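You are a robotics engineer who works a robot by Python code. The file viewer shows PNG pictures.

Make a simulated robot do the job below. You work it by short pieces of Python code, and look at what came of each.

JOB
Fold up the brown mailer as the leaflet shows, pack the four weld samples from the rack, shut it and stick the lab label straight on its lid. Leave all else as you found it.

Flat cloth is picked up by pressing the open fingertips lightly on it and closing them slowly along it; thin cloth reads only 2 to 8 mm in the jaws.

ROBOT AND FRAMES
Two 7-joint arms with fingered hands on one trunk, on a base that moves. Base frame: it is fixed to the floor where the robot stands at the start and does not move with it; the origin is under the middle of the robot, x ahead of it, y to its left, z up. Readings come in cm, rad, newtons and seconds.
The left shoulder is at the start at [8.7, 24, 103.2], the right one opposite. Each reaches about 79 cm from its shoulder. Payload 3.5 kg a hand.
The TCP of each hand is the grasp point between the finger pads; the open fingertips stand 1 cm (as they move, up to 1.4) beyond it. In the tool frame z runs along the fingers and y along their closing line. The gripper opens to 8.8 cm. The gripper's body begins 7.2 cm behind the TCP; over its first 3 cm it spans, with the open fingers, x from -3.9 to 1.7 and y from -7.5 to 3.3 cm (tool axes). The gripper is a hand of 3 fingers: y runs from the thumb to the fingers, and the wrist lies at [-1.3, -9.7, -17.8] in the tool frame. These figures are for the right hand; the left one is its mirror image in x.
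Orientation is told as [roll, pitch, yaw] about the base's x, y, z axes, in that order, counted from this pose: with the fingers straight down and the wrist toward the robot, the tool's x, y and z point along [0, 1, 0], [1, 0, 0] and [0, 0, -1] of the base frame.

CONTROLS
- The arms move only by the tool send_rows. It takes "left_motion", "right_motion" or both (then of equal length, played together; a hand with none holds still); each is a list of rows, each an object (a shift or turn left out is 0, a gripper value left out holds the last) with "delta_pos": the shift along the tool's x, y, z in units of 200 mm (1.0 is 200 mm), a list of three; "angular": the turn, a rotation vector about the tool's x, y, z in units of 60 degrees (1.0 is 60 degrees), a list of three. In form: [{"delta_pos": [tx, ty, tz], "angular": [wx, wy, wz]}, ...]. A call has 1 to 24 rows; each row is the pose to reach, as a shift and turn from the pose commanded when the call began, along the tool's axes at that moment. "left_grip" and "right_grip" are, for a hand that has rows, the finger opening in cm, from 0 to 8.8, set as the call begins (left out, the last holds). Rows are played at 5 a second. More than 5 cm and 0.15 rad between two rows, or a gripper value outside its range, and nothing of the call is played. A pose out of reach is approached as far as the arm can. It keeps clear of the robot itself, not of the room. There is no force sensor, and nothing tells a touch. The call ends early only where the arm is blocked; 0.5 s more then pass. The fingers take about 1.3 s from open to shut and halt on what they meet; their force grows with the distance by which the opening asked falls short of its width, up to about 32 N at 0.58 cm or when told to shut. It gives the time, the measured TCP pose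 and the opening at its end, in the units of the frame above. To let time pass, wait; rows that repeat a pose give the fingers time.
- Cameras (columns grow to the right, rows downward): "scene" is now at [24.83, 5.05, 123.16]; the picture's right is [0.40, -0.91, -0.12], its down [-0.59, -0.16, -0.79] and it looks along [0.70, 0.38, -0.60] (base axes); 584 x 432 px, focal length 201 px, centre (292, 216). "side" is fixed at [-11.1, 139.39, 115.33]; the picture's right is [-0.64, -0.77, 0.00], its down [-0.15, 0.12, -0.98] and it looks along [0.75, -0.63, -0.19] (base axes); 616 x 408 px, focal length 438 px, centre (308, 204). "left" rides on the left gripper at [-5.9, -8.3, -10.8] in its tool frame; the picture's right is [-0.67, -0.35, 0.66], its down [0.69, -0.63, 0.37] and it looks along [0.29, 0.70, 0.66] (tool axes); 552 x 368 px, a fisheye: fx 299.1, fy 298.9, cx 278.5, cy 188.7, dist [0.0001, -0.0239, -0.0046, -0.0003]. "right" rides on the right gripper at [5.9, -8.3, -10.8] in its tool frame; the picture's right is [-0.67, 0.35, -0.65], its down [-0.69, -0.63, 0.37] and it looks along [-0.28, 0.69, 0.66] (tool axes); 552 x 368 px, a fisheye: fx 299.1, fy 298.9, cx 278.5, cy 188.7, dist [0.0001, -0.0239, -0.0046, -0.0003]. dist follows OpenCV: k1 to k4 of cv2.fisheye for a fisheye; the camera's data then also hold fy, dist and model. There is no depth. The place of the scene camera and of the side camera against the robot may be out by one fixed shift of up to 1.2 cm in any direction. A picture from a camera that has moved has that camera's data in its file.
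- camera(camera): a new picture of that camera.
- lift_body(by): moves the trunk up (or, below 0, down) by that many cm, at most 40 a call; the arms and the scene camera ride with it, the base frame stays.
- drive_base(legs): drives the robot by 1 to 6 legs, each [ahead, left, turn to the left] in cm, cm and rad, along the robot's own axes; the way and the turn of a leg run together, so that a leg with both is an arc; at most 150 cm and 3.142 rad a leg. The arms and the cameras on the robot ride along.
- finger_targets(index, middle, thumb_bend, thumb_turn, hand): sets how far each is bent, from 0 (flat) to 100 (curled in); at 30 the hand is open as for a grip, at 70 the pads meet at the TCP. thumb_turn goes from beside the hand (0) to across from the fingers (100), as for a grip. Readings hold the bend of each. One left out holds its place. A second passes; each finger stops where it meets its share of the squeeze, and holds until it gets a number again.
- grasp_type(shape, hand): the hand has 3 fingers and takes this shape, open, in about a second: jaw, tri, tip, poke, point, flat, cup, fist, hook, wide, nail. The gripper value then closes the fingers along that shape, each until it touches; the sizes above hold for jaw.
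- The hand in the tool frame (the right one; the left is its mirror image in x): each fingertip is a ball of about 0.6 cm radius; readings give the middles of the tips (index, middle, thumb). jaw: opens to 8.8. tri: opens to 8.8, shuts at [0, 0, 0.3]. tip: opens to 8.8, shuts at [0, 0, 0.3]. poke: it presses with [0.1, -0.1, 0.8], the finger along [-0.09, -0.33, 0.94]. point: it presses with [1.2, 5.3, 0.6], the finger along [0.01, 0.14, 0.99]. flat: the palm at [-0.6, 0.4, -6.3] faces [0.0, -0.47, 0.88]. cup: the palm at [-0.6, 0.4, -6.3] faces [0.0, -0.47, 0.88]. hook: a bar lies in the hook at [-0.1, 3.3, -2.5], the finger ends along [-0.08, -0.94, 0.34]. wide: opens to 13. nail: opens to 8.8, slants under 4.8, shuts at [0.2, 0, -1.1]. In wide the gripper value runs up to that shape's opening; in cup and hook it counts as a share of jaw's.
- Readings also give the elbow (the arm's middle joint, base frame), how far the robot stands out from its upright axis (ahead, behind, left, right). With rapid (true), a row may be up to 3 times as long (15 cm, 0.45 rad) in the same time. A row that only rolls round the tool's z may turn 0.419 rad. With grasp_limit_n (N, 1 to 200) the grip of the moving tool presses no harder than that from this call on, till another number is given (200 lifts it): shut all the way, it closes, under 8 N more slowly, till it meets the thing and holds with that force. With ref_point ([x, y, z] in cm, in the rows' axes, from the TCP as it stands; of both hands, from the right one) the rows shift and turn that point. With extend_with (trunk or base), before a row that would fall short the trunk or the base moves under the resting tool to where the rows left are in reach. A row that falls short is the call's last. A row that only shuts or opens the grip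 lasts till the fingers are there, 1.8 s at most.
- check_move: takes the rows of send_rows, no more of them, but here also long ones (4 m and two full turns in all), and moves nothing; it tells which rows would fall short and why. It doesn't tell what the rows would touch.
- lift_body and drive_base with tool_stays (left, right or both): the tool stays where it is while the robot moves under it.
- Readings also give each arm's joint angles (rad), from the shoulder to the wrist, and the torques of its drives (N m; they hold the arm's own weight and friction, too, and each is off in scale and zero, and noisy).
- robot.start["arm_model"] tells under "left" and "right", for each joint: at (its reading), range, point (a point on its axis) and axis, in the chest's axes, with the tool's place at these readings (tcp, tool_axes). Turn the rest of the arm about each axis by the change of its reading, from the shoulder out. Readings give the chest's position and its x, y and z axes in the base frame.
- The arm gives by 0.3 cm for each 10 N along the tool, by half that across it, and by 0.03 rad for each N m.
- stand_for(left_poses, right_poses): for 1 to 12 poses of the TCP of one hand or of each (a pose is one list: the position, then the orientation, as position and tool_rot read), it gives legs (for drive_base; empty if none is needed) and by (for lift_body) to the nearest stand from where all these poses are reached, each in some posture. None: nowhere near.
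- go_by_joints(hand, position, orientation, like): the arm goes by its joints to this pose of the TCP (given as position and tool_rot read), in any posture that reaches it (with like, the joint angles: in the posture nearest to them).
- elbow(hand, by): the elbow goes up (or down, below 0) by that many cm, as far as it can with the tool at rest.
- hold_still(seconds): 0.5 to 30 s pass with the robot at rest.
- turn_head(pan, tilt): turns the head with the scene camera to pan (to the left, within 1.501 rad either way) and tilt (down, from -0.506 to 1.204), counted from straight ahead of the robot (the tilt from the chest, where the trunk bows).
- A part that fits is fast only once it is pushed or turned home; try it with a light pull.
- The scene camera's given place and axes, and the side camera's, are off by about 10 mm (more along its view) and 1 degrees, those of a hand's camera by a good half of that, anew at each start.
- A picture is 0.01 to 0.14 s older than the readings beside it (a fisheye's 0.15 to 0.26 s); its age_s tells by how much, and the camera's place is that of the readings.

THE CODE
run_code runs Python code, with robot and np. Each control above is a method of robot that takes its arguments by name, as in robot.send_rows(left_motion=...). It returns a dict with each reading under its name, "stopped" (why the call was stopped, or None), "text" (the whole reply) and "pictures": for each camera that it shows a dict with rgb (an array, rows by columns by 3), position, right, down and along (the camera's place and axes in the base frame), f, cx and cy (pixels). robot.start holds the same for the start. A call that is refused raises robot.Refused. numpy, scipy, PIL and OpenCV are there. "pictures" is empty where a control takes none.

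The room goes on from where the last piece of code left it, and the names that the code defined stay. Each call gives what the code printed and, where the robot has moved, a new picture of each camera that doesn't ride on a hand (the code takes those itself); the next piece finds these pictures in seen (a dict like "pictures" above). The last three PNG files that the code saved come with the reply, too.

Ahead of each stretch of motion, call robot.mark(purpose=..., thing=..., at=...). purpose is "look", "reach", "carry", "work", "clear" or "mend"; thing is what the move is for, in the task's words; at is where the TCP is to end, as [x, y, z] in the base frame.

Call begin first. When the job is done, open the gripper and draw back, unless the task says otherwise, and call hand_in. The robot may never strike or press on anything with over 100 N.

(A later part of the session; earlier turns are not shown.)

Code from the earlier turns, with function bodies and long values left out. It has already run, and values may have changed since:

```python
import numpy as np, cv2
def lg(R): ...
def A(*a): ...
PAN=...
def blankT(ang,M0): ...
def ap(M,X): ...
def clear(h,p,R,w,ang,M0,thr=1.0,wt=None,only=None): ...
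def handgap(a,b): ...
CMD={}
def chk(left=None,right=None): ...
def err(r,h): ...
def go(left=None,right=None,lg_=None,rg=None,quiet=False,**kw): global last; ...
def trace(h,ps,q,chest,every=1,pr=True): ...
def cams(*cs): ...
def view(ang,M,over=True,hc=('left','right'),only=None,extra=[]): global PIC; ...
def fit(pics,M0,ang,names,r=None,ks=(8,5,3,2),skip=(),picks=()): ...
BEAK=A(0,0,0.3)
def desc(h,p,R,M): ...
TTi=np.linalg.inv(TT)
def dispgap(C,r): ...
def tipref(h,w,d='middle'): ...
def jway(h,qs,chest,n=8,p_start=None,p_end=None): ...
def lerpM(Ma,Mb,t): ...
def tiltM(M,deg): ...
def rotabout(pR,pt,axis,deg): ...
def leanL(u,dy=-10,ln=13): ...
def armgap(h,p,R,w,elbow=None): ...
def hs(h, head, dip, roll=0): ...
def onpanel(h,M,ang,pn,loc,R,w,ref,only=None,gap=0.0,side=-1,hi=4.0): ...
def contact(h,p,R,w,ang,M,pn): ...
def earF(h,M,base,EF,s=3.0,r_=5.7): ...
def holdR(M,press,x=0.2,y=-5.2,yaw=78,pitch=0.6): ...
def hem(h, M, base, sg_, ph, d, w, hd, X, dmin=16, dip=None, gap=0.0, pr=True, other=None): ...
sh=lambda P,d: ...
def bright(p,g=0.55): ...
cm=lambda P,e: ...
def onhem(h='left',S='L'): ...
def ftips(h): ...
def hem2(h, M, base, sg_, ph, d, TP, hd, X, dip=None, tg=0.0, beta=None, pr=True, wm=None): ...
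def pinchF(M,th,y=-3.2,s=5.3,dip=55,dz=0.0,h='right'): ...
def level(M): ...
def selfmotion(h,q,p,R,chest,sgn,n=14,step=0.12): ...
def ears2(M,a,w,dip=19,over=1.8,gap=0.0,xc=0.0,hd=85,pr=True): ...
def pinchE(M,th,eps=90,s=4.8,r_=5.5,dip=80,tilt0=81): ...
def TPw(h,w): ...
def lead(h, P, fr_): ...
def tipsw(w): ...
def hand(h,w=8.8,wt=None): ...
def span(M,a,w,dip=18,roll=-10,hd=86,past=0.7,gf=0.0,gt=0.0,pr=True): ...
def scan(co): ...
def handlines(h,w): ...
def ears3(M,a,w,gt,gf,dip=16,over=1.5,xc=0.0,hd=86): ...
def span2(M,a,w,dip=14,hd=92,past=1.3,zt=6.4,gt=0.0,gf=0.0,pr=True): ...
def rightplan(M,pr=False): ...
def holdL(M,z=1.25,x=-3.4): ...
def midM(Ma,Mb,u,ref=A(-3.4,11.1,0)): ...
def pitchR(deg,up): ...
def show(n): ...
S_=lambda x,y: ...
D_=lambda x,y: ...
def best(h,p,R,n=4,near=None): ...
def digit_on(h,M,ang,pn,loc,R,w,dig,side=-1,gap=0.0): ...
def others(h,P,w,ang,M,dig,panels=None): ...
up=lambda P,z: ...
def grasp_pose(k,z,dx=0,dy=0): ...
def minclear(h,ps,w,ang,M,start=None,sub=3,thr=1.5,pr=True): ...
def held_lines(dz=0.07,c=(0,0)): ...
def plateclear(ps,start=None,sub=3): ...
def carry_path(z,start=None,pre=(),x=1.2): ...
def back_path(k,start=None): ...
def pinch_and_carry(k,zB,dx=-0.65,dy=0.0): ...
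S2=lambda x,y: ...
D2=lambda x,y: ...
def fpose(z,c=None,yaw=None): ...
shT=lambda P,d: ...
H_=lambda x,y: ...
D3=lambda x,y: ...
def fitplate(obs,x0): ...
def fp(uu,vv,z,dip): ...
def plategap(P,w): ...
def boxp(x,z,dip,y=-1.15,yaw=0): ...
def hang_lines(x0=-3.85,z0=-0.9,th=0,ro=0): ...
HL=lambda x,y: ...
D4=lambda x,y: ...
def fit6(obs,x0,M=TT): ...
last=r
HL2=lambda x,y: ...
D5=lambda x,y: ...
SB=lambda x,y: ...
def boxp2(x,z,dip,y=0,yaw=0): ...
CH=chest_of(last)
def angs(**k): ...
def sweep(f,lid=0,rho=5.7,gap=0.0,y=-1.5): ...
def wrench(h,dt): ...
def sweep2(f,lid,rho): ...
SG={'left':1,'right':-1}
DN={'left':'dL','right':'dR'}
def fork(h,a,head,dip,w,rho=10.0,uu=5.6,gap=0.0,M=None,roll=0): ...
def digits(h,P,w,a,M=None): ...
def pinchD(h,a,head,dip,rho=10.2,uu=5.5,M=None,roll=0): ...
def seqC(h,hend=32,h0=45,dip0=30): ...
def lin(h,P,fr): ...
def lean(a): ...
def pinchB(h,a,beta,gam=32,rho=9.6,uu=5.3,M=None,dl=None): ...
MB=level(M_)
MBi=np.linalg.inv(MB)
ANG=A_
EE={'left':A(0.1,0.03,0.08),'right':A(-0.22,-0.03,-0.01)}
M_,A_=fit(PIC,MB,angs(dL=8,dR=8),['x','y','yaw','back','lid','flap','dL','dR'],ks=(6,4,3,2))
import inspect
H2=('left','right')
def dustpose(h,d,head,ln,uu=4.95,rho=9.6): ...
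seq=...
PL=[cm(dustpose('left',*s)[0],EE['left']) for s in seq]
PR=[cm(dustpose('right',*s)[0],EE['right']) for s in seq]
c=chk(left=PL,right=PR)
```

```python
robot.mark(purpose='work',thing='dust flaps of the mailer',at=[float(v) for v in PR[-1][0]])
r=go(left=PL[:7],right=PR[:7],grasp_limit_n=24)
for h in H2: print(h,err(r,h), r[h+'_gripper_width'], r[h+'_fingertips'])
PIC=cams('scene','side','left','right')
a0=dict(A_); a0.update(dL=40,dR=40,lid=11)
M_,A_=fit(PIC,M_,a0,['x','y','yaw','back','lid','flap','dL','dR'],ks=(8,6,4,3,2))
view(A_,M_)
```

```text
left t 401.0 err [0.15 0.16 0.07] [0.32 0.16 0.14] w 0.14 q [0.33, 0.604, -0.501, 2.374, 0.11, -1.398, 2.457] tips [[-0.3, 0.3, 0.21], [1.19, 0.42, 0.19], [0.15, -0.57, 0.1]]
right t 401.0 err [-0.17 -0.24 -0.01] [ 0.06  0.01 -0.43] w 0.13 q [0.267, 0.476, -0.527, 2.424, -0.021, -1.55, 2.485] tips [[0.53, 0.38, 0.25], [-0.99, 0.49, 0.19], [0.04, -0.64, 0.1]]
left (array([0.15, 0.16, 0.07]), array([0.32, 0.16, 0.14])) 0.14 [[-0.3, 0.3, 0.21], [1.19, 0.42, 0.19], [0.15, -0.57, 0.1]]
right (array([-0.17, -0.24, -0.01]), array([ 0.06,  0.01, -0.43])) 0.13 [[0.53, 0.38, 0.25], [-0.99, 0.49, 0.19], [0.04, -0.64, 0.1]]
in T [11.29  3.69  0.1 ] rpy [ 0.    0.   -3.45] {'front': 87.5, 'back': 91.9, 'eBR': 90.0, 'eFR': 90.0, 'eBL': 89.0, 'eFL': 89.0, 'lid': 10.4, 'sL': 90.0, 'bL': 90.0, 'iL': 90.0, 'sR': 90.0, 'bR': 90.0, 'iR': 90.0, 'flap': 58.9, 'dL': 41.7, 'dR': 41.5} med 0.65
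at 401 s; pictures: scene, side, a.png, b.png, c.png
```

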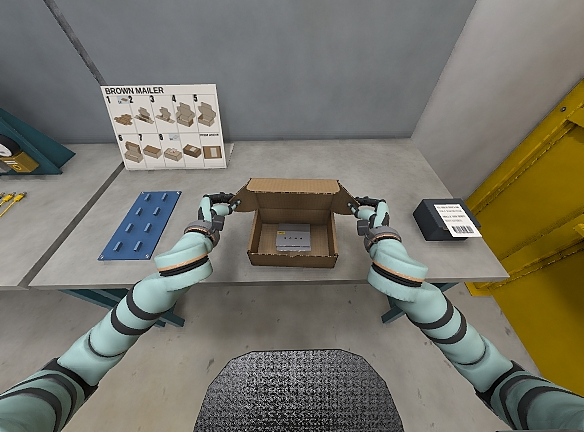

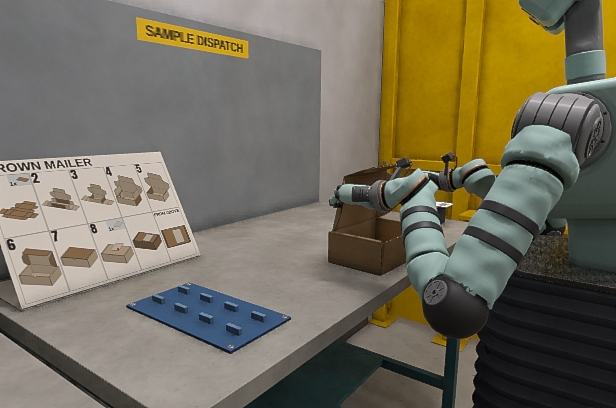

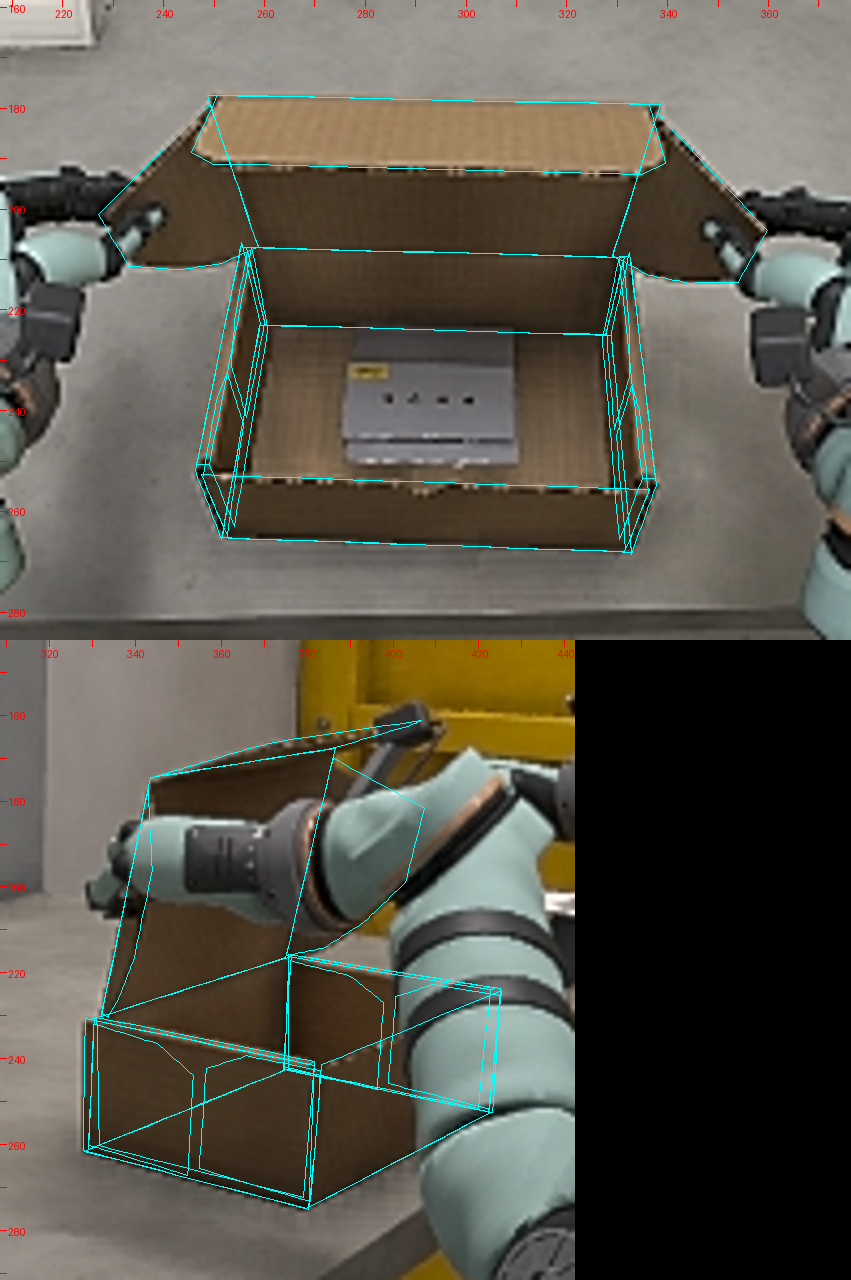

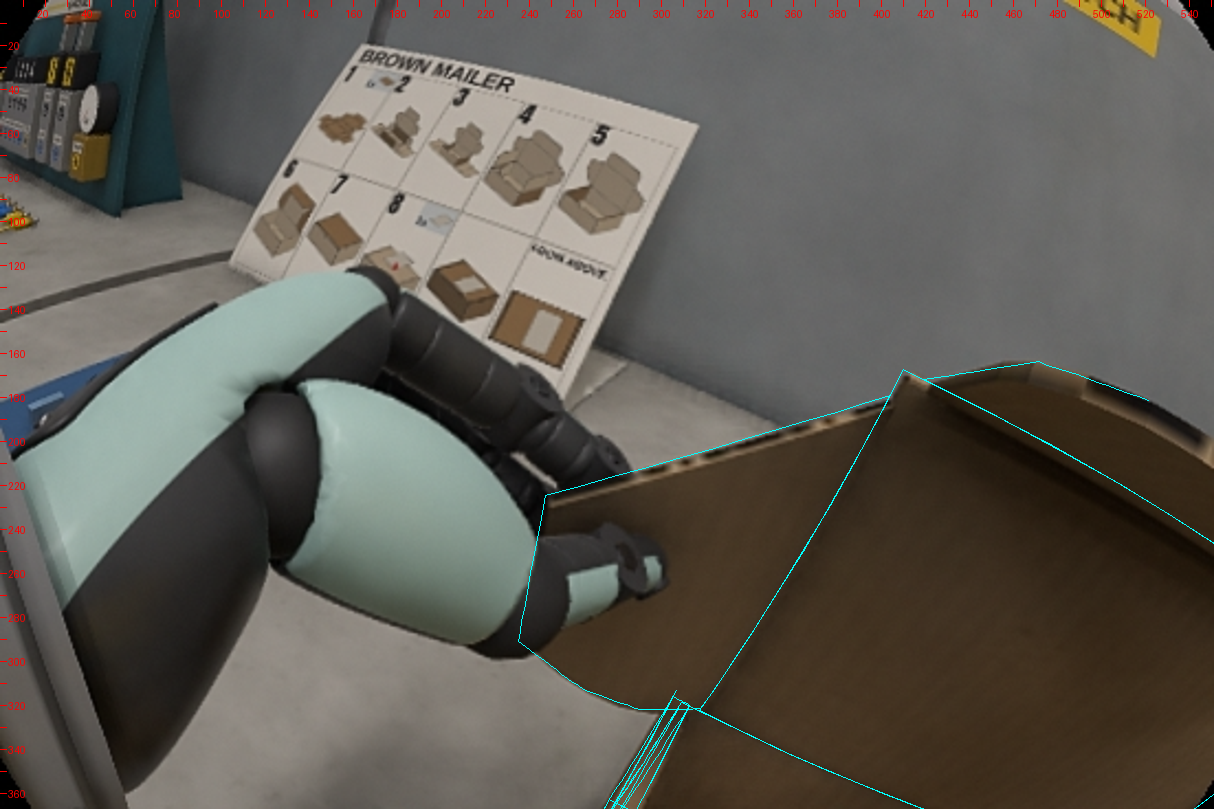

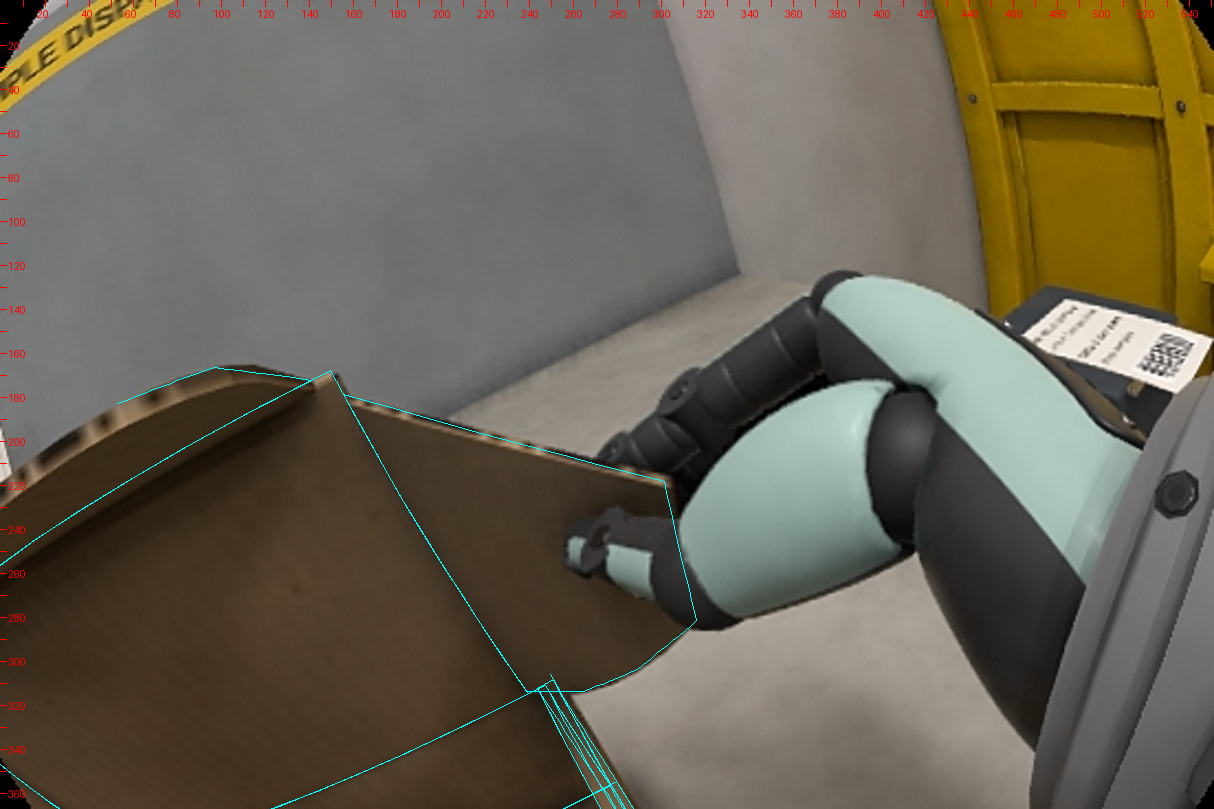

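```python
seq2=[(50,40.5,11.3),(56,39,11),(62,38,11),(68,37,11),(74,36,11),(80,35,11),(86,34,11),(91,33,11.3),(95,32.5,12)]
PL=[cm(dustpose('left',*s)[0],EE['left']) for s in seq2]; PR=[cm(dustpose('right',*s)[0],EE['right']) for s in seq2]
c=chk(left=PL,right=PR); assert 'every row' in c['text']
robot.mark(purpose='work',thing='dust flaps of the mailer',at=[float(v) for v in PR[-1][0]])
r=go(left=PL,right=PR,grasp_limit_n=24)
PIC=cams('scene','side','left','right')
a0=dict(A_); a0.update(dL=91,dR=91,lid=11)
M_,A_=fit(PIC,M_,a0,['x','y','yaw','back','lid','flap','dL','dR'],ks=(6,4,3,2))
view(A_,M_)
```

```text
every row is in reach
left fingertips at the last pose, as now bent (base frame): [[59.0, 63.3, 97.0], [58.6, 63.8, 95.5], [58.4, 62.6, 96.5]]
right fingertips at the last pose, as now bent (base frame): [[62.5, 43.5, 97.0], [62.3, 42.8, 95.7], [61.7, 43.9, 96.5]]
left t 403.3 err [-0.26  0.58  0.13] [0.25 0.   1.5 ] w 0.35 q [0.312, 0.325, -0.644, 2.351, -0.162, -1.642, 2.548] tips [[-0.5, 0.63, 0.24], [0.7, 0.47, 0.23], [-0.28, -0.68, 0.05]]
right t 403.3 err [-0.27 -0.46  0.04] [-0.21 -0.2  -1.83] w 0.2 q [0.272, 0.216, -0.693, 2.342, -0.312, -1.752, 2.59] tips [[0.46, 0.76, 0.36], [-0.91, 0.51, 0.22], [0.29, -0.64, 0.22]]
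in T [11.28  3.69  0.1 ] rpy [ 0.    0.   -3.64] {'front': 87.5, 'back': 90.8, 'eBR': 90.0, 'eFR': 90.0, 'eBL': 89.0, 'eFL': 89.0, 'lid': 10.8, 'sL': 90.0, 'bL': 90.0, 'iL': 90.0, 'sR': 90.0, 'bR': 90.0, 'iR': 90.0, 'flap': 57.8, 'dL': 87.6, 'dR': 86.5} med 0.71
at 403 s; pictures: scene, side, a.png, b.png, c.png
```

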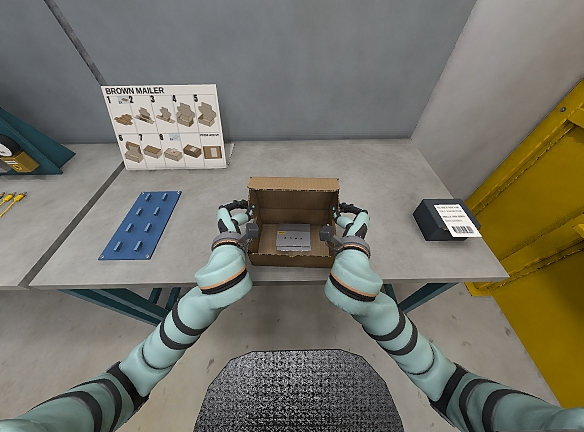

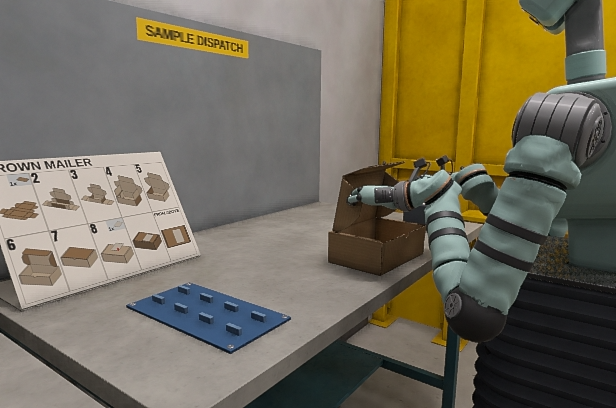

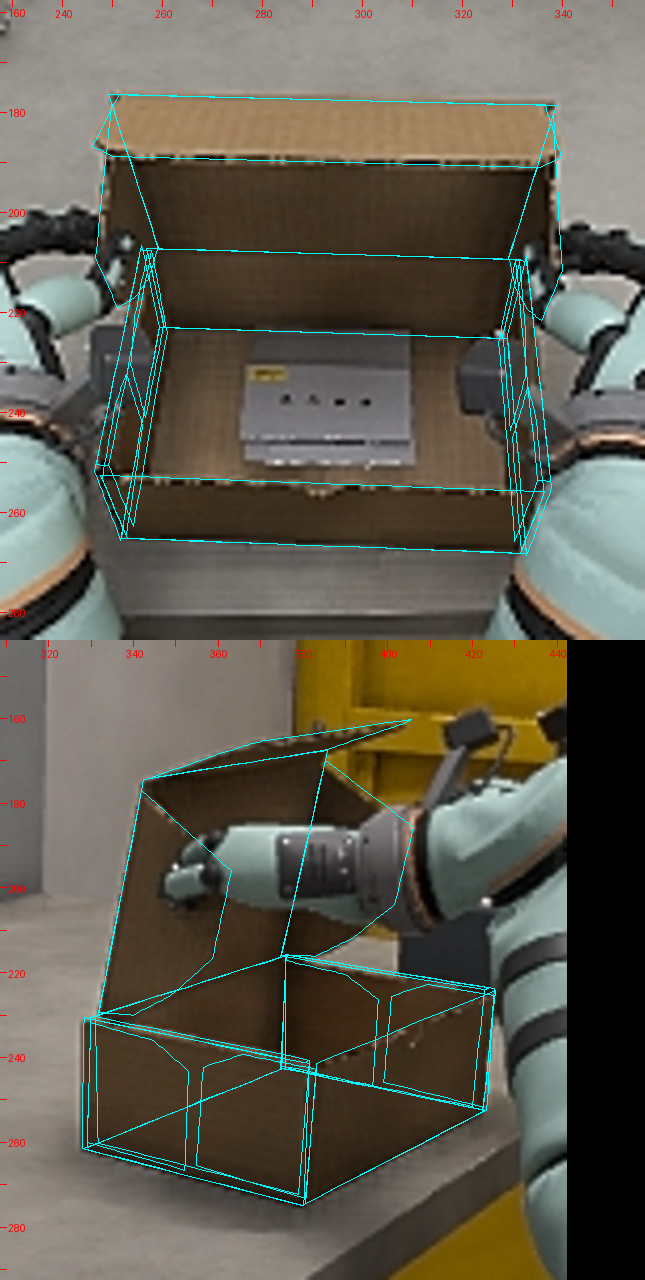

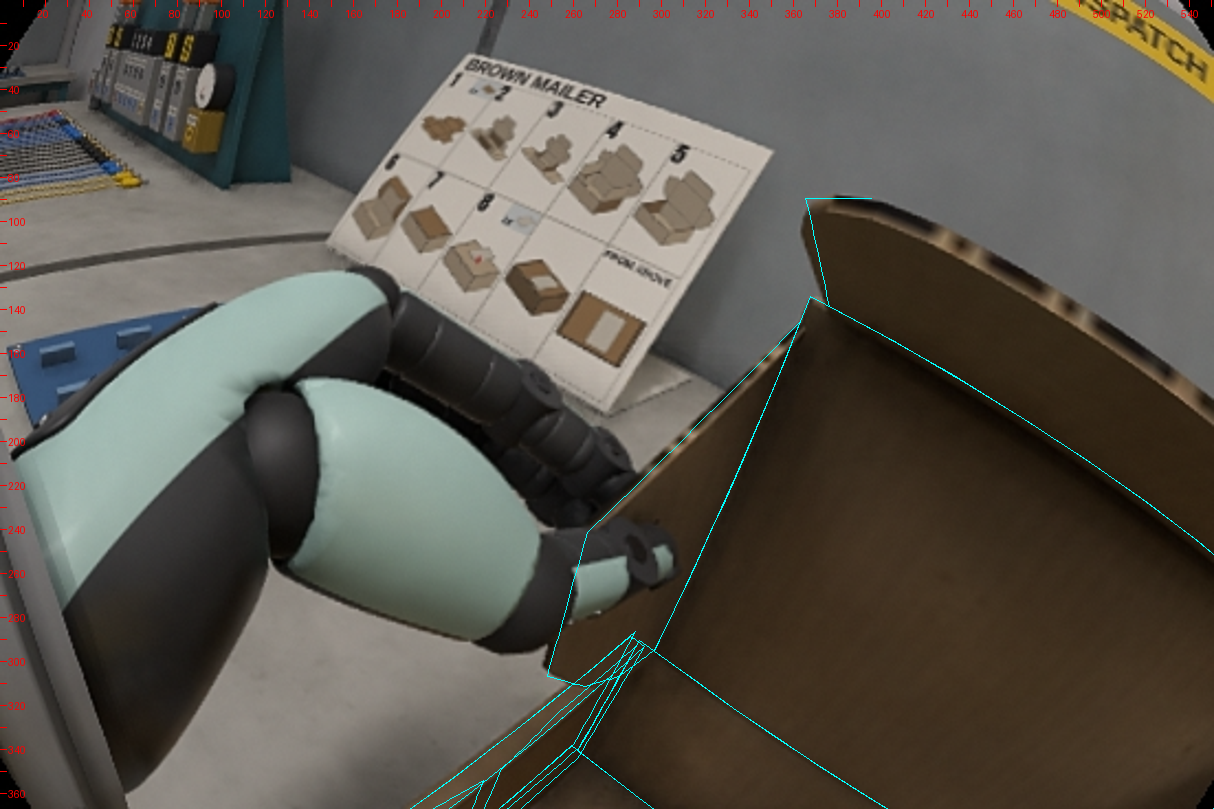

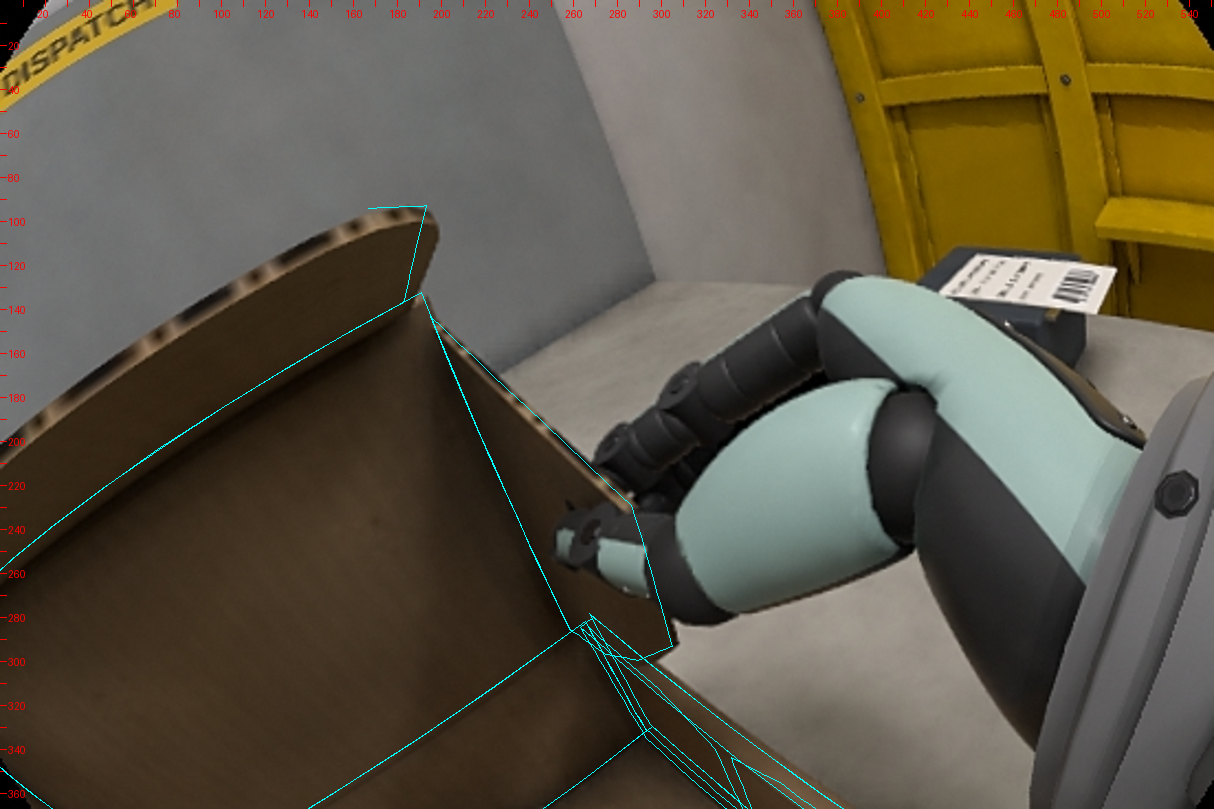

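```python
for h in H2: print(h,[np.round(j['range'],2).tolist() for j in robot.start['arm_model'][h]['joints']] if 'joints' in robot.start['arm_model'][h] else robot.start['arm_model'][h].keys())
print(PAN['dL'] if isinstance(PAN,dict) else type(PAN))
def downpose(h,ln,d,head,dip,rho=9.6,uu=4.95):
    a=angs(dL=d,dR=d,back=91.0,lid=ln-1.0)
    return pinchD(h,a,head,dip,rho,uu),a
for hd in (30,26,22):
  sq=[(15,93,(32+hd)/2,20),(20,92,hd,19),(26,92,hd,18),(32,91,hd,17),(38,91,hd,16),(44,91,hd,15),(48,91,hd,14)]
  PL=[cm(downpose('left',*s)[0],EE['left']) for s in sq]; PR=[cm(downpose('right',*s)[0],EE['right']) for s in sq]
  print('head',hd)
  for s in sq:
    P,a=downpose('left',*s); print(s,np.round(ap(MBi,P[0]),1),digits('left',P,0.2,a))
  c=chk(left=PL,right=PR)
  print(handgap((*PL[-1],0.2),(*PR[-1],0.2)))
  trace('left',PL,np.array(last['left_joint angles']),CH,every=3); trace('right',PR,np.array(last['right_joint angles']),CH,every=3)
```

```text
left dict_keys(['at', 'range', 'point', 'axis', 'slides', 'tcp', 'tool_axes'])
right dict_keys(['at', 'range', 'point', 'axis', 'slides', 'tcp', 'tool_axes'])
('lid', (0, 10.35, 0), (1, 0, 0), [(15.6, 10.35), (16.4, 12.8), (18.5, 15.1), (21.6, 17.3), (26.8, 17.3), (29.3, 10.35)])
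head 30
(15, 93, 31.0, 20) [-0.2 10.2 16.1] {'index': -0.2, 'middle': 0.08, 'thumb': -0.31, 'palm': 4.83, 'lid': (3.7, 'index')}
(20, 92, 30, 19) [-0.9 10.3 15.4] {'index': -0.18, 'middle': 0.07, 'thumb': -0.24, 'palm': 4.8, 'lid': (3.7, 'index')}
(26, 92, 30, 18) [-1.6 10.3 14.6] {'index': -0.18, 'middle': 0.07, 'thumb': -0.24, 'palm': 4.86, 'lid': (3.6, 'index')}
(32, 91, 30, 17) [-2.2 10.4 13.6] {'index': -0.16, 'middle': 0.06, 'thumb': -0.21, 'palm': 4.89, 'flap': (3.6, 'thumb')}
(38, 91, 30, 16) [-2.8 10.4 12.6] {'index': -0.16, 'middle': 0.05, 'thumb': -0.22, 'palm': 4.94, 'bL': (3.0, 'middle')}
(44, 91, 30, 15) [-3.2 10.4 11.5] {'index': -0.15, 'middle': 0.05, 'thumb': -0.22, 'palm': 4.97, 'bL': (1.9, 'middle')}
(48, 91, 30, 14) [-3.4 10.4 10.8] {'index': -0.15, 'middle': 0.04, 'thumb': -0.22, 'palm': 4.98, 'bL': (1.2, 'middle')}
every row is in reach
left fingertips at the last pose, as now bent (base frame): [[55.6, 63.4, 91.4], [55.2, 63.4, 90.3], [54.9, 62.3, 91.3]]
right fingertips at the last pose, as now bent (base frame): [[59.4, 42.2, 91.3], [58.8, 42.0, 90.0], [58.3, 43.1, 91.2]]
(11.6, 'cam', 'cam')
    0 e 0.0 0.00 [ 0.18  0.14 -0.53  2.35 -0.19 -1.46  2.36] m 0.16 elb [-26.  30.   4.] wr [-8. 16. 21.]
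    3 e 0.0 0.00 [-0.05 -0.01 -0.5   2.34 -0.41 -1.11  2.19] m 0.18 elb [-33.  26.   4.] wr [-10.  16.  18.]
    6 e 0.0 0.00 [-0.19 -0.05 -0.49  2.27 -0.57 -0.84  2.19] m 0.24 elb [-37.  25.   5.] wr [-12.  16.  14.]
    0 e 0.0 0.00 [ 0.15  0.04 -0.59  2.34 -0.37 -1.54  2.42] m 0.17 elb [-27. -20.   4.] wr [-9. -6. 21.]
    3 e 0.0 0.00 [-0.08 -0.07 -0.59  2.32 -0.63 -1.2   2.34] m 0.20 elb [-34. -17.   4.] wr [-11.  -6.  18.]
    6 e 0.0 0.00 [-0.22 -0.1  -0.58  2.25 -0.82 -0.95  2.4 ] m 0.26 elb [-38. -16.   5.] wr [-13.  -6.  14.]
head 26
(15, 93, 29.0, 20) [-0.2 10.2 16.1] {'index': -0.18, 'middle': 0.08, 'thumb': -0.23, 'palm': 4.77, 'lid': (3.7, 'index')}
(20, 92, 26, 19) [-0.9 10.3 15.4] {'index': -0.15, 'middle': 0.08, 'thumb': -0.08, 'palm': 4.67, 'lid': (3.7, 'index')}
(26, 92, 26, 18) [-1.6 10.3 14.6] {'index': -0.14, 'middle': 0.08, 'thumb': -0.08, 'palm': 4.72, 'lid': (3.7, 'index')}
(32, 91, 26, 17) [-2.3 10.4 13.6] {'index': -0.13, 'middle': 0.07, 'thumb': -0.05, 'palm': 4.75, 'flap': (3.5, 'thumb')}
(38, 91, 26, 16) [-2.8 10.4 12.6] {'index': -0.12, 'middle': 0.06, 'thumb': -0.06, 'palm': 4.79, 'flap': (2.9, 'thumb')}
(44, 91, 26, 15) [-3.2 10.4 11.5] {'index': -0.12, 'middle': 0.06, 'thumb': -0.06, 'palm': 4.86, 'bL': (1.9, 'middle')}
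(48, 91, 26, 14) [-3.4 10.4 10.8] {'index': -0.12, 'middle': 0.05, 'thumb': -0.06, 'palm': 4.87, 'bL': (1.2, 'middle')}
every row is in reach
left fingertips at the last pose, as now bent (base frame): [[55.5, 63.4, 91.4], [55.1, 63.4, 90.3], [55.0, 62.3, 91.3]]
right fingertips at the last pose, as now bent (base frame): [[59.3, 42.2, 91.3], [58.8, 42.0, 90.0], [58.4, 43.1, 91.2]]
(9.8, 'cam', 'cam')
    0 e 0.0 0.00 [ 0.18  0.11 -0.54  2.34 -0.23 -1.48  2.38] m 0.17 elb [-26.  29.   4.] wr [-8. 15. 21.]
    3 e 0.0 0.00 [-0.05 -0.04 -0.53  2.31 -0.52 -1.16  2.27] m 0.20 elb [-33.  25.   4.] wr [-10.  14.  18.]
    6 e 0.0 0.00 [-0.19 -0.08 -0.52  2.25 -0.69 -0.89  2.3 ] m 0.26 elb [-37.  24.   5.] wr [-12.  15.  14.]
    0 e 0.0 0.00 [ 0.15  0.02 -0.6   2.33 -0.41 -1.56  2.45] m 0.19 elb [-27. -19.   4.] wr [-9. -5. 21.]
    3 e 0.0 0.00 [-0.07 -0.1  -0.62  2.29 -0.71 -1.26  2.42] m 0.23 elb [-34. -16.   4.] wr [-11.  -4.  18.]
    6 e 0.0 0.00 [-0.2  -0.12 -0.61  2.22 -0.91 -1.02  2.5 ] m 0.28 elb [-38. -15.   5.] wr [-12.  -4.  14.]
head 22
(15, 93, 27.0, 20) [-0.2 10.2 16.1] {'index': -0.17, 'middle': 0.09, 'thumb': -0.15, 'palm': 4.7, 'lid': (3.7, 'index')}
(20, 92, 22, 19) [-0.9 10.3 15.4] {'index': -0.11, 'middle': 0.08, 'thumb': 0.03, 'palm': 4.55, 'lid': (3.7, 'index')}
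(26, 92, 22, 18) [-1.6 10.3 14.6] {'index': -0.11, 'middle': 0.08, 'thumb': 0.03, 'palm': 4.59, 'lid': (3.7, 'index')}
(32, 91, 22, 17) [-2.3 10.4 13.6] {'index': -0.1, 'middle': 0.07, 'thumb': 0.04, 'palm': 4.61, 'flap': (3.3, 'thumb')}
(38, 91, 22, 16) [-2.8 10.4 12.6] {'index': -0.1, 'middle': 0.07, 'thumb': 0.04, 'palm': 4.66, 'flap': (2.7, 'thumb')}
(44, 91, 22, 15) [-3.2 10.4 11.5] {'index': -0.09, 'middle': 0.06, 'thumb': 0.04, 'palm': 4.73, 'bL': (1.9, 'middle')}
(48, 91, 22, 14) [-3.4 10.4 10.8] {'index': -0.09, 'middle': 0.06, 'thumb': 0.04, 'palm': 4.77, 'bL': (1.2, 'middle')}
every row is in reach
left fingertips at the last pose, as now bent (base frame): [[55.5, 63.4, 91.4], [55.1, 63.4, 90.3], [55.0, 62.3, 91.3]]
right fingertips at the last pose, as now bent (base frame): [[59.3, 42.1, 91.3], [58.7, 42.0, 90.0], [58.4, 43.1, 91.2]]
(7.3, 'wrist', 'wrist')
    0 e 0.0 0.00 [ 0.18  0.09 -0.55  2.33 -0.28 -1.5   2.4 ] m 0.18 elb [-26.  29.   4.] wr [-8. 14. 21.]
    3 e 0.0 0.00 [-0.05 -0.08 -0.57  2.29 -0.61 -1.2   2.35] m 0.23 elb [-33.  24.   4.] wr [-10.  13.  18.]
    6 e 0.0 0.00 [-0.18 -0.1  -0.55  2.23 -0.8  -0.95  2.4 ] m 0.29 elb [-37.  23.   5.] wr [-12.  13.  14.]
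    0 e 0.0 0.00 [ 0.15 -0.   -0.61  2.31 -0.45 -1.58  2.47] m 0.20 elb [-27. -18.   4.] wr [-9. -4. 21.]
    3 e 0.0 0.00 [-0.06 -0.13 -0.64  2.25 -0.79 -1.32  2.49] m 0.26 elb [-33. -15.   4.] wr [-11.  -3.  18.]
    6 e 0.0 0.00 [-0.19 -0.14 -0.64  2.19 -0.98 -1.11  2.6 ] m 0.26 elb [-37. -14.   5.] wr [-12.  -3.  14.]
at 403 s; pictures: scene, side
```

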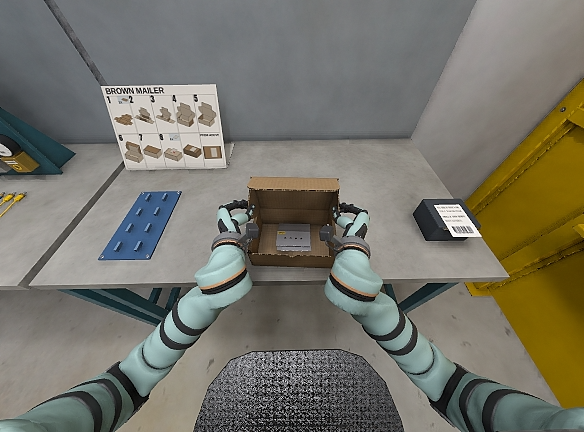

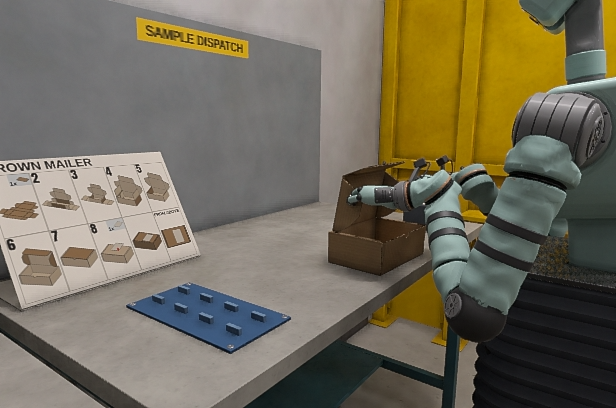

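```python
print(np.round(robot.start['arm_model']['left']['range'],2).tolist())
print(np.round(robot.start['arm_model']['right']['range'],2).tolist())
print('elbows',np.round(ap(TTi,A(*last['left_elbow'])),1),np.round(ap(TTi,A(*last['right_elbow'])),1))
for w in (0,2,4,5,6,8.8): print(w,[np.round(tipref('left',w,d),2).tolist() for d in ('index','middle','thumb')])
def ball(h,w,d): return tipref(h,w,d)+A(0,-0.26 if d=='thumb' else 0.26,0)
def lida(psi,phi,**k): return angs(back=91.0,lid=89.0-psi,flap=phi,dL=90,dR=90,**k)
def tuck(h,psi,phi,rho,rf,Y0,chi,w=None,M=None,lift=0.0,gap=0.0):
    """fingers on the lid at rho, thumb on the front flap at rf; with w given, rf is solved"""
    M=MB if M is None else M; a=lida(psi,phi); Ts=blankT(a,M); s=SG[h]
    F=ap(Ts['lid'],A(15.43+rho,Y0,0))-Ts['lid'][:3,2]*(0.75+lift)
    def TH_(rf): return ap(Ts['flap'],A(29.98+rf,Y0,0))-Ts['flap'][:3,2]*(0.75+gap)
    fb=lambda w:(ball(h,w,'index')+ball(h,w,'middle'))/2
    span=lambda w:np.linalg.norm(fb(w)-ball(h,w,'thumb'))
    from scipy.optimize import brentq
    if w is None: w=brentq(lambda w:span(w)-np.linalg.norm(F-TH_(rf)),0,8.8)
    else: rf=brentq(lambda r_:span(w)-np.linalg.norm(F-TH_(r_)),0.5,12)
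    Tt=TH_(rf); y=(F-Tt)/np.linalg.norm(F-Tt); Yb=M[:3,1]
    z0=np.cross(Yb,y); z0/=np.linalg.norm(z0)
    if z0[2]>0 and abs(y[2])<0.8: z0=-z0
    z=np.cos(np.radians(chi))*z0-s*np.sin(np.radians(chi))*Yb
    R=np.stack([np.cross(y,z),y,z],1)
    p=Tt-R@ball(h,w,'thumb')
    # lower finger on the lid
    n=-Ts['lid'][:3,2]; o=ap(Ts['lid'],A(20,0,0))
    dmin=min((p+R@ball(h,w,d)-o)@n for d in ('index','middle'))-(0.75+lift)
    t=Ts['flap'][:3,0]; p=p-t*dmin/(t@n)
    return (p,R),w,rf,a
for chi in (0,25,45):
  print('chi',chi)
  for psi,phi in [(44,60),(43,75),(41,90),(38,105),(34,113),(29,113),(24,108)]:
    P,w,rf,a=tuck('left',psi,phi,12.6,4.3,2.5,chi)
    print(psi,phi,'w %.1f'%w,np.round(ap(MBi,P[0]),1),desc('left',*P,MB),clear('left',*P,w,a,MB,1.0))
```

```text
[[-1.15, 2.97], [-0.4, 2.57], [-2.57, 2.57], [0.03, 2.51], [-2.86, 2.86], [-2.86, 2.86], [-3.0, 3.0]]
[[-1.15, 2.97], [-0.4, 2.57], [-2.57, 2.57], [0.03, 2.51], [-2.86, 2.86], [-2.86, 2.86], [-3.0, 3.0]]
elbows [-21.8  35.1   5.9] [-23.2 -24.5   4.8]
0 [[-0.5, 0.6, 0.3], [0.87, 0.6, 0.3], [-0.0, -0.7, 0.31]]
2 [[-0.5, 1.58, 0.31], [0.87, 1.6, 0.3], [-0.0, -1.68, 0.26]]
4 [[-0.5, 2.56, 0.29], [0.87, 2.6, 0.3], [-0.0, -2.67, 0.22]]
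5 [[-0.5, 3.05, 0.28], [0.87, 3.09, 0.3], [-0.0, -3.16, 0.2]]
6 [[-0.5, 3.55, 0.25], [0.87, 3.59, 0.3], [-0.0, -3.65, 0.17]]
8.8 [[-0.5, 4.92, 0.17], [0.87, 4.99, 0.3], [-0.0, -5.03, 0.11]]
chi 0
44 60 w 4.5 [-4.3  2.5 17.7] ('head -180 dip 87 y', array([ 1.  ,  0.  , -0.06]), 'wr', array([-1.,  8., 36.])) {'lid': (-0.1, 'index'), 'flap': (-0.04, 'thumb')}
43 75 w 4.3 [-4.3  2.5 17. ] ('head 0 dip 82 y', array([0.99, 0.  , 0.14]), 'wr', array([-5.,  9., 33.])) {'lid': (-0.13, 'index'), 'flap': (-0.05, 'thumb')}
41 90 w 4.0 [-4.4  2.5 16.1] ('head 0 dip 69 y', array([0.93, 0.  , 0.36]), 'wr', array([-8.,  9., 29.])) {'lid': (-0.16, 'index'), 'flap': (-0.07, 'thumb')}
38 105 w 3.6 [-4.4  2.5 15.1] ('head 0 dip 55 y', array([ 0.82, -0.  ,  0.57]), 'wr', array([-11.,   9.,  24.])) {'lid': (-0.18, 'index'), 'flap': (-0.09, 'thumb')}
34 113 w 3.3 [-4.7  2.5 14.1] ('head 0 dip 45 y', array([0.71, 0.  , 0.71]), 'wr', array([-13.,   9.,  20.])) {'lid': (-0.19, 'index'), 'flap': (-0.09, 'thumb')}
29 113 w 3.3 [-5.1  2.5 13. ] ('head 0 dip 40 y', array([ 0.64, -0.  ,  0.77]), 'wr', array([-13.,   9.,  17.])) {'lid': (-0.19, 'index'), 'flap': (-0.09, 'thumb')}
24 108 w 3.5 [-5.7  2.5 12. ] ('head -0 dip 39 y', array([ 0.63, -0.  ,  0.78]), 'wr', array([-14.,   9.,  16.])) {'lid': (-0.18, 'index'), 'flap': (-0.09, 'thumb')}
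chi 25
44 60 w 4.5 [-4.   2.6 17.8] ('head -97 dip 65 y', array([ 1.  ,  0.  , -0.06]), 'wr', array([-1., 16., 34.])) {'lid': (-0.1, 'middle'), 'flap': (-0.04, 'thumb')}
43 75 w 4.3 [-4.2  2.6 17.1] ('head -73 dip 64 y', array([0.99, 0.  , 0.14]), 'wr', array([-4., 16., 31.])) {'lid': (-0.13, 'middle'), 'flap': (-0.05, 'thumb')}
41 90 w 4.0 [-4.3  2.6 16.2] ('head -53 dip 58 y', array([0.93, 0.  , 0.36]), 'wr', array([-7., 16., 27.])) {'lid': (-0.16, 'middle'), 'flap': (-0.07, 'thumb')}
38 105 w 3.6 [-4.4  2.6 15.1] ('head -39 dip 48 y', array([ 0.82, -0.  ,  0.57]), 'wr', array([-9., 16., 22.])) {'lid': (-0.18, 'middle'), 'flap': (-0.09, 'thumb')}
34 113 w 3.3 [-4.6  2.6 14.1] ('head -33 dip 40 y', array([0.71, 0.  , 0.71]), 'wr', array([-10.,  16.,  18.])) {'lid': (-0.19, 'middle'), 'flap': (-0.09, 'thumb')}
29 113 w 3.3 [-5.1  2.6 13.1] ('head -31 dip 36 y', array([ 0.64, -0.  ,  0.77]), 'wr', array([-11.,  16.,  16.])) {'lid': (-0.19, 'middle'), 'flap': (-0.09, 'thumb')}
24 108 w 3.5 [-5.7  2.6 12. ] ('head -31 dip 35 y', array([ 0.63, -0.  ,  0.78]), 'wr', array([-12.,  17.,  14.])) {'lid': (-0.18, 'middle'), 'flap': (-0.09, 'thumb')}
chi 45
44 60 w 4.5 [-3.8  2.6 17.8] ('head -93 dip 45 y', array([ 1.  ,  0.  , -0.06]), 'wr', array([-0., 21., 30.])) {'lid': (-0.1, 'middle'), 'flap': (-0.04, 'thumb')}
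43 75 w 4.3 [-4.   2.7 17.1] ('head -82 dip 44 y', array([0.99, 0.  , 0.14]), 'wr', array([-3., 21., 27.])) {'lid': (-0.13, 'middle'), 'flap': (-0.05, 'thumb')}
41 90 w 4.0 [-4.2  2.7 16.2] ('head -70 dip 41 y', array([0.93, 0.  , 0.36]), 'wr', array([-5., 21., 24.])) {'lid': (-0.16, 'middle'), 'flap': (-0.07, 'thumb')}
38 105 w 3.6 [-4.3  2.7 15.2] ('head -60 dip 35 y', array([ 0.82, -0.  ,  0.57]), 'wr', array([-7., 21., 19.])) {'lid': (-0.18, 'middle'), 'flap': (-0.09, 'thumb')}
34 113 w 3.3 [-4.6  2.7 14.1] ('head -55 dip 30 y', array([0.71, 0.  , 0.71]), 'wr', array([-7., 21., 16.])) {'lid': (-0.19, 'middle'), 'flap': (-0.09, 'thumb')}
29 113 w 3.3 [-5.1  2.7 13.1] ('head -52 dip 27 y', array([ 0.64, -0.  ,  0.77]), 'wr', array([-8., 21., 13.])) {'lid': (-0.19, 'middle'), 'flap': (-0.09, 'thumb')}
24 108 w 3.5 [-5.6  2.7 12.1] ('head -52 dip 26 y', array([ 0.63, -0.  ,  0.78]), 'wr', array([-8., 21., 12.])) {'lid': (-0.18, 'middle'), 'flap': (-0.09, 'thumb')}
at 403 s; pictures: none, as the robot has not moved
```

```python
sq=[(12.3,95,28,20),(13,95,24.5,19.8),(16,95,23.5,19.5),(20,95,23,19),(24,95,23,18.4),(28,95,23,17.8)]
PL=[cm(downpose('left',*s)[0],EE['left']) for s in sq]; PR=[cm(downpose('right',*s)[0],EE['right']) for s in sq]
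c=chk(left=PL,right=PR); assert 'every row' in c['text']
robot.mark(purpose='work',thing='lid and dust flaps of the mailer',at=[float(v) for v in PR[-1][0]])
r=go(left=PL,right=PR,grasp_limit_n=24)
PIC=cams('scene','side','left','right')
a0=dict(A_); a0.update(dL=91,dR=91,lid=27)
M_,A_=fit(PIC,M_,a0,['x','y','yaw','back','lid','flap','dL','dR'],ks=(6,4,3,2))
view(A_,M_)
```

```text
every row is in reach
left fingertips at the last pose, as now bent (base frame): [[57.1, 63.3, 94.8], [56.7, 63.3, 93.7], [56.6, 62.2, 94.7]]
right fingertips at the last pose, as now bent (base frame): [[60.8, 42.8, 94.7], [60.2, 42.6, 93.5], [59.9, 43.7, 94.6]]
left t 405.0 err [-0.04  0.4   0.28] [ 0.37 -0.43  0.87] w 0.36 q [0.204, 0.222, -0.71, 2.309, -0.382, -1.642, 2.728] tips [[-0.49, 0.41, 0.19], [0.62, 0.48, 0.26], [-0.04, -0.73, 0.09]]
right t 405.0 err [-0.2  -0.36  0.18] [ 0.1  -0.27 -1.15] w 0.2 q [0.18, 0.126, -0.763, 2.279, -0.503, -1.772, 2.803] tips [[0.45, 0.56, 0.28], [-0.91, 0.51, 0.22], [-0.08, -0.55, 0.06]]
in T [11.29  3.68  0.1 ] rpy [ 0.    0.   -3.13] {'front': 87.5, 'back': 91.3, 'eBR': 90.0, 'eFR': 90.0, 'eBL': 89.0, 'eFL': 89.0, 'lid': 24.6, 'sL': 90.0, 'bL': 90.0, 'iL': 90.0, 'sR': 90.0, 'bR': 90.0, 'iR': 90.0, 'flap': 60.1, 'dL': 89.3, 'dR': 88.9} med 0.58
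at 405 s; pictures: scene, side, a.png, b.png, c.png
```

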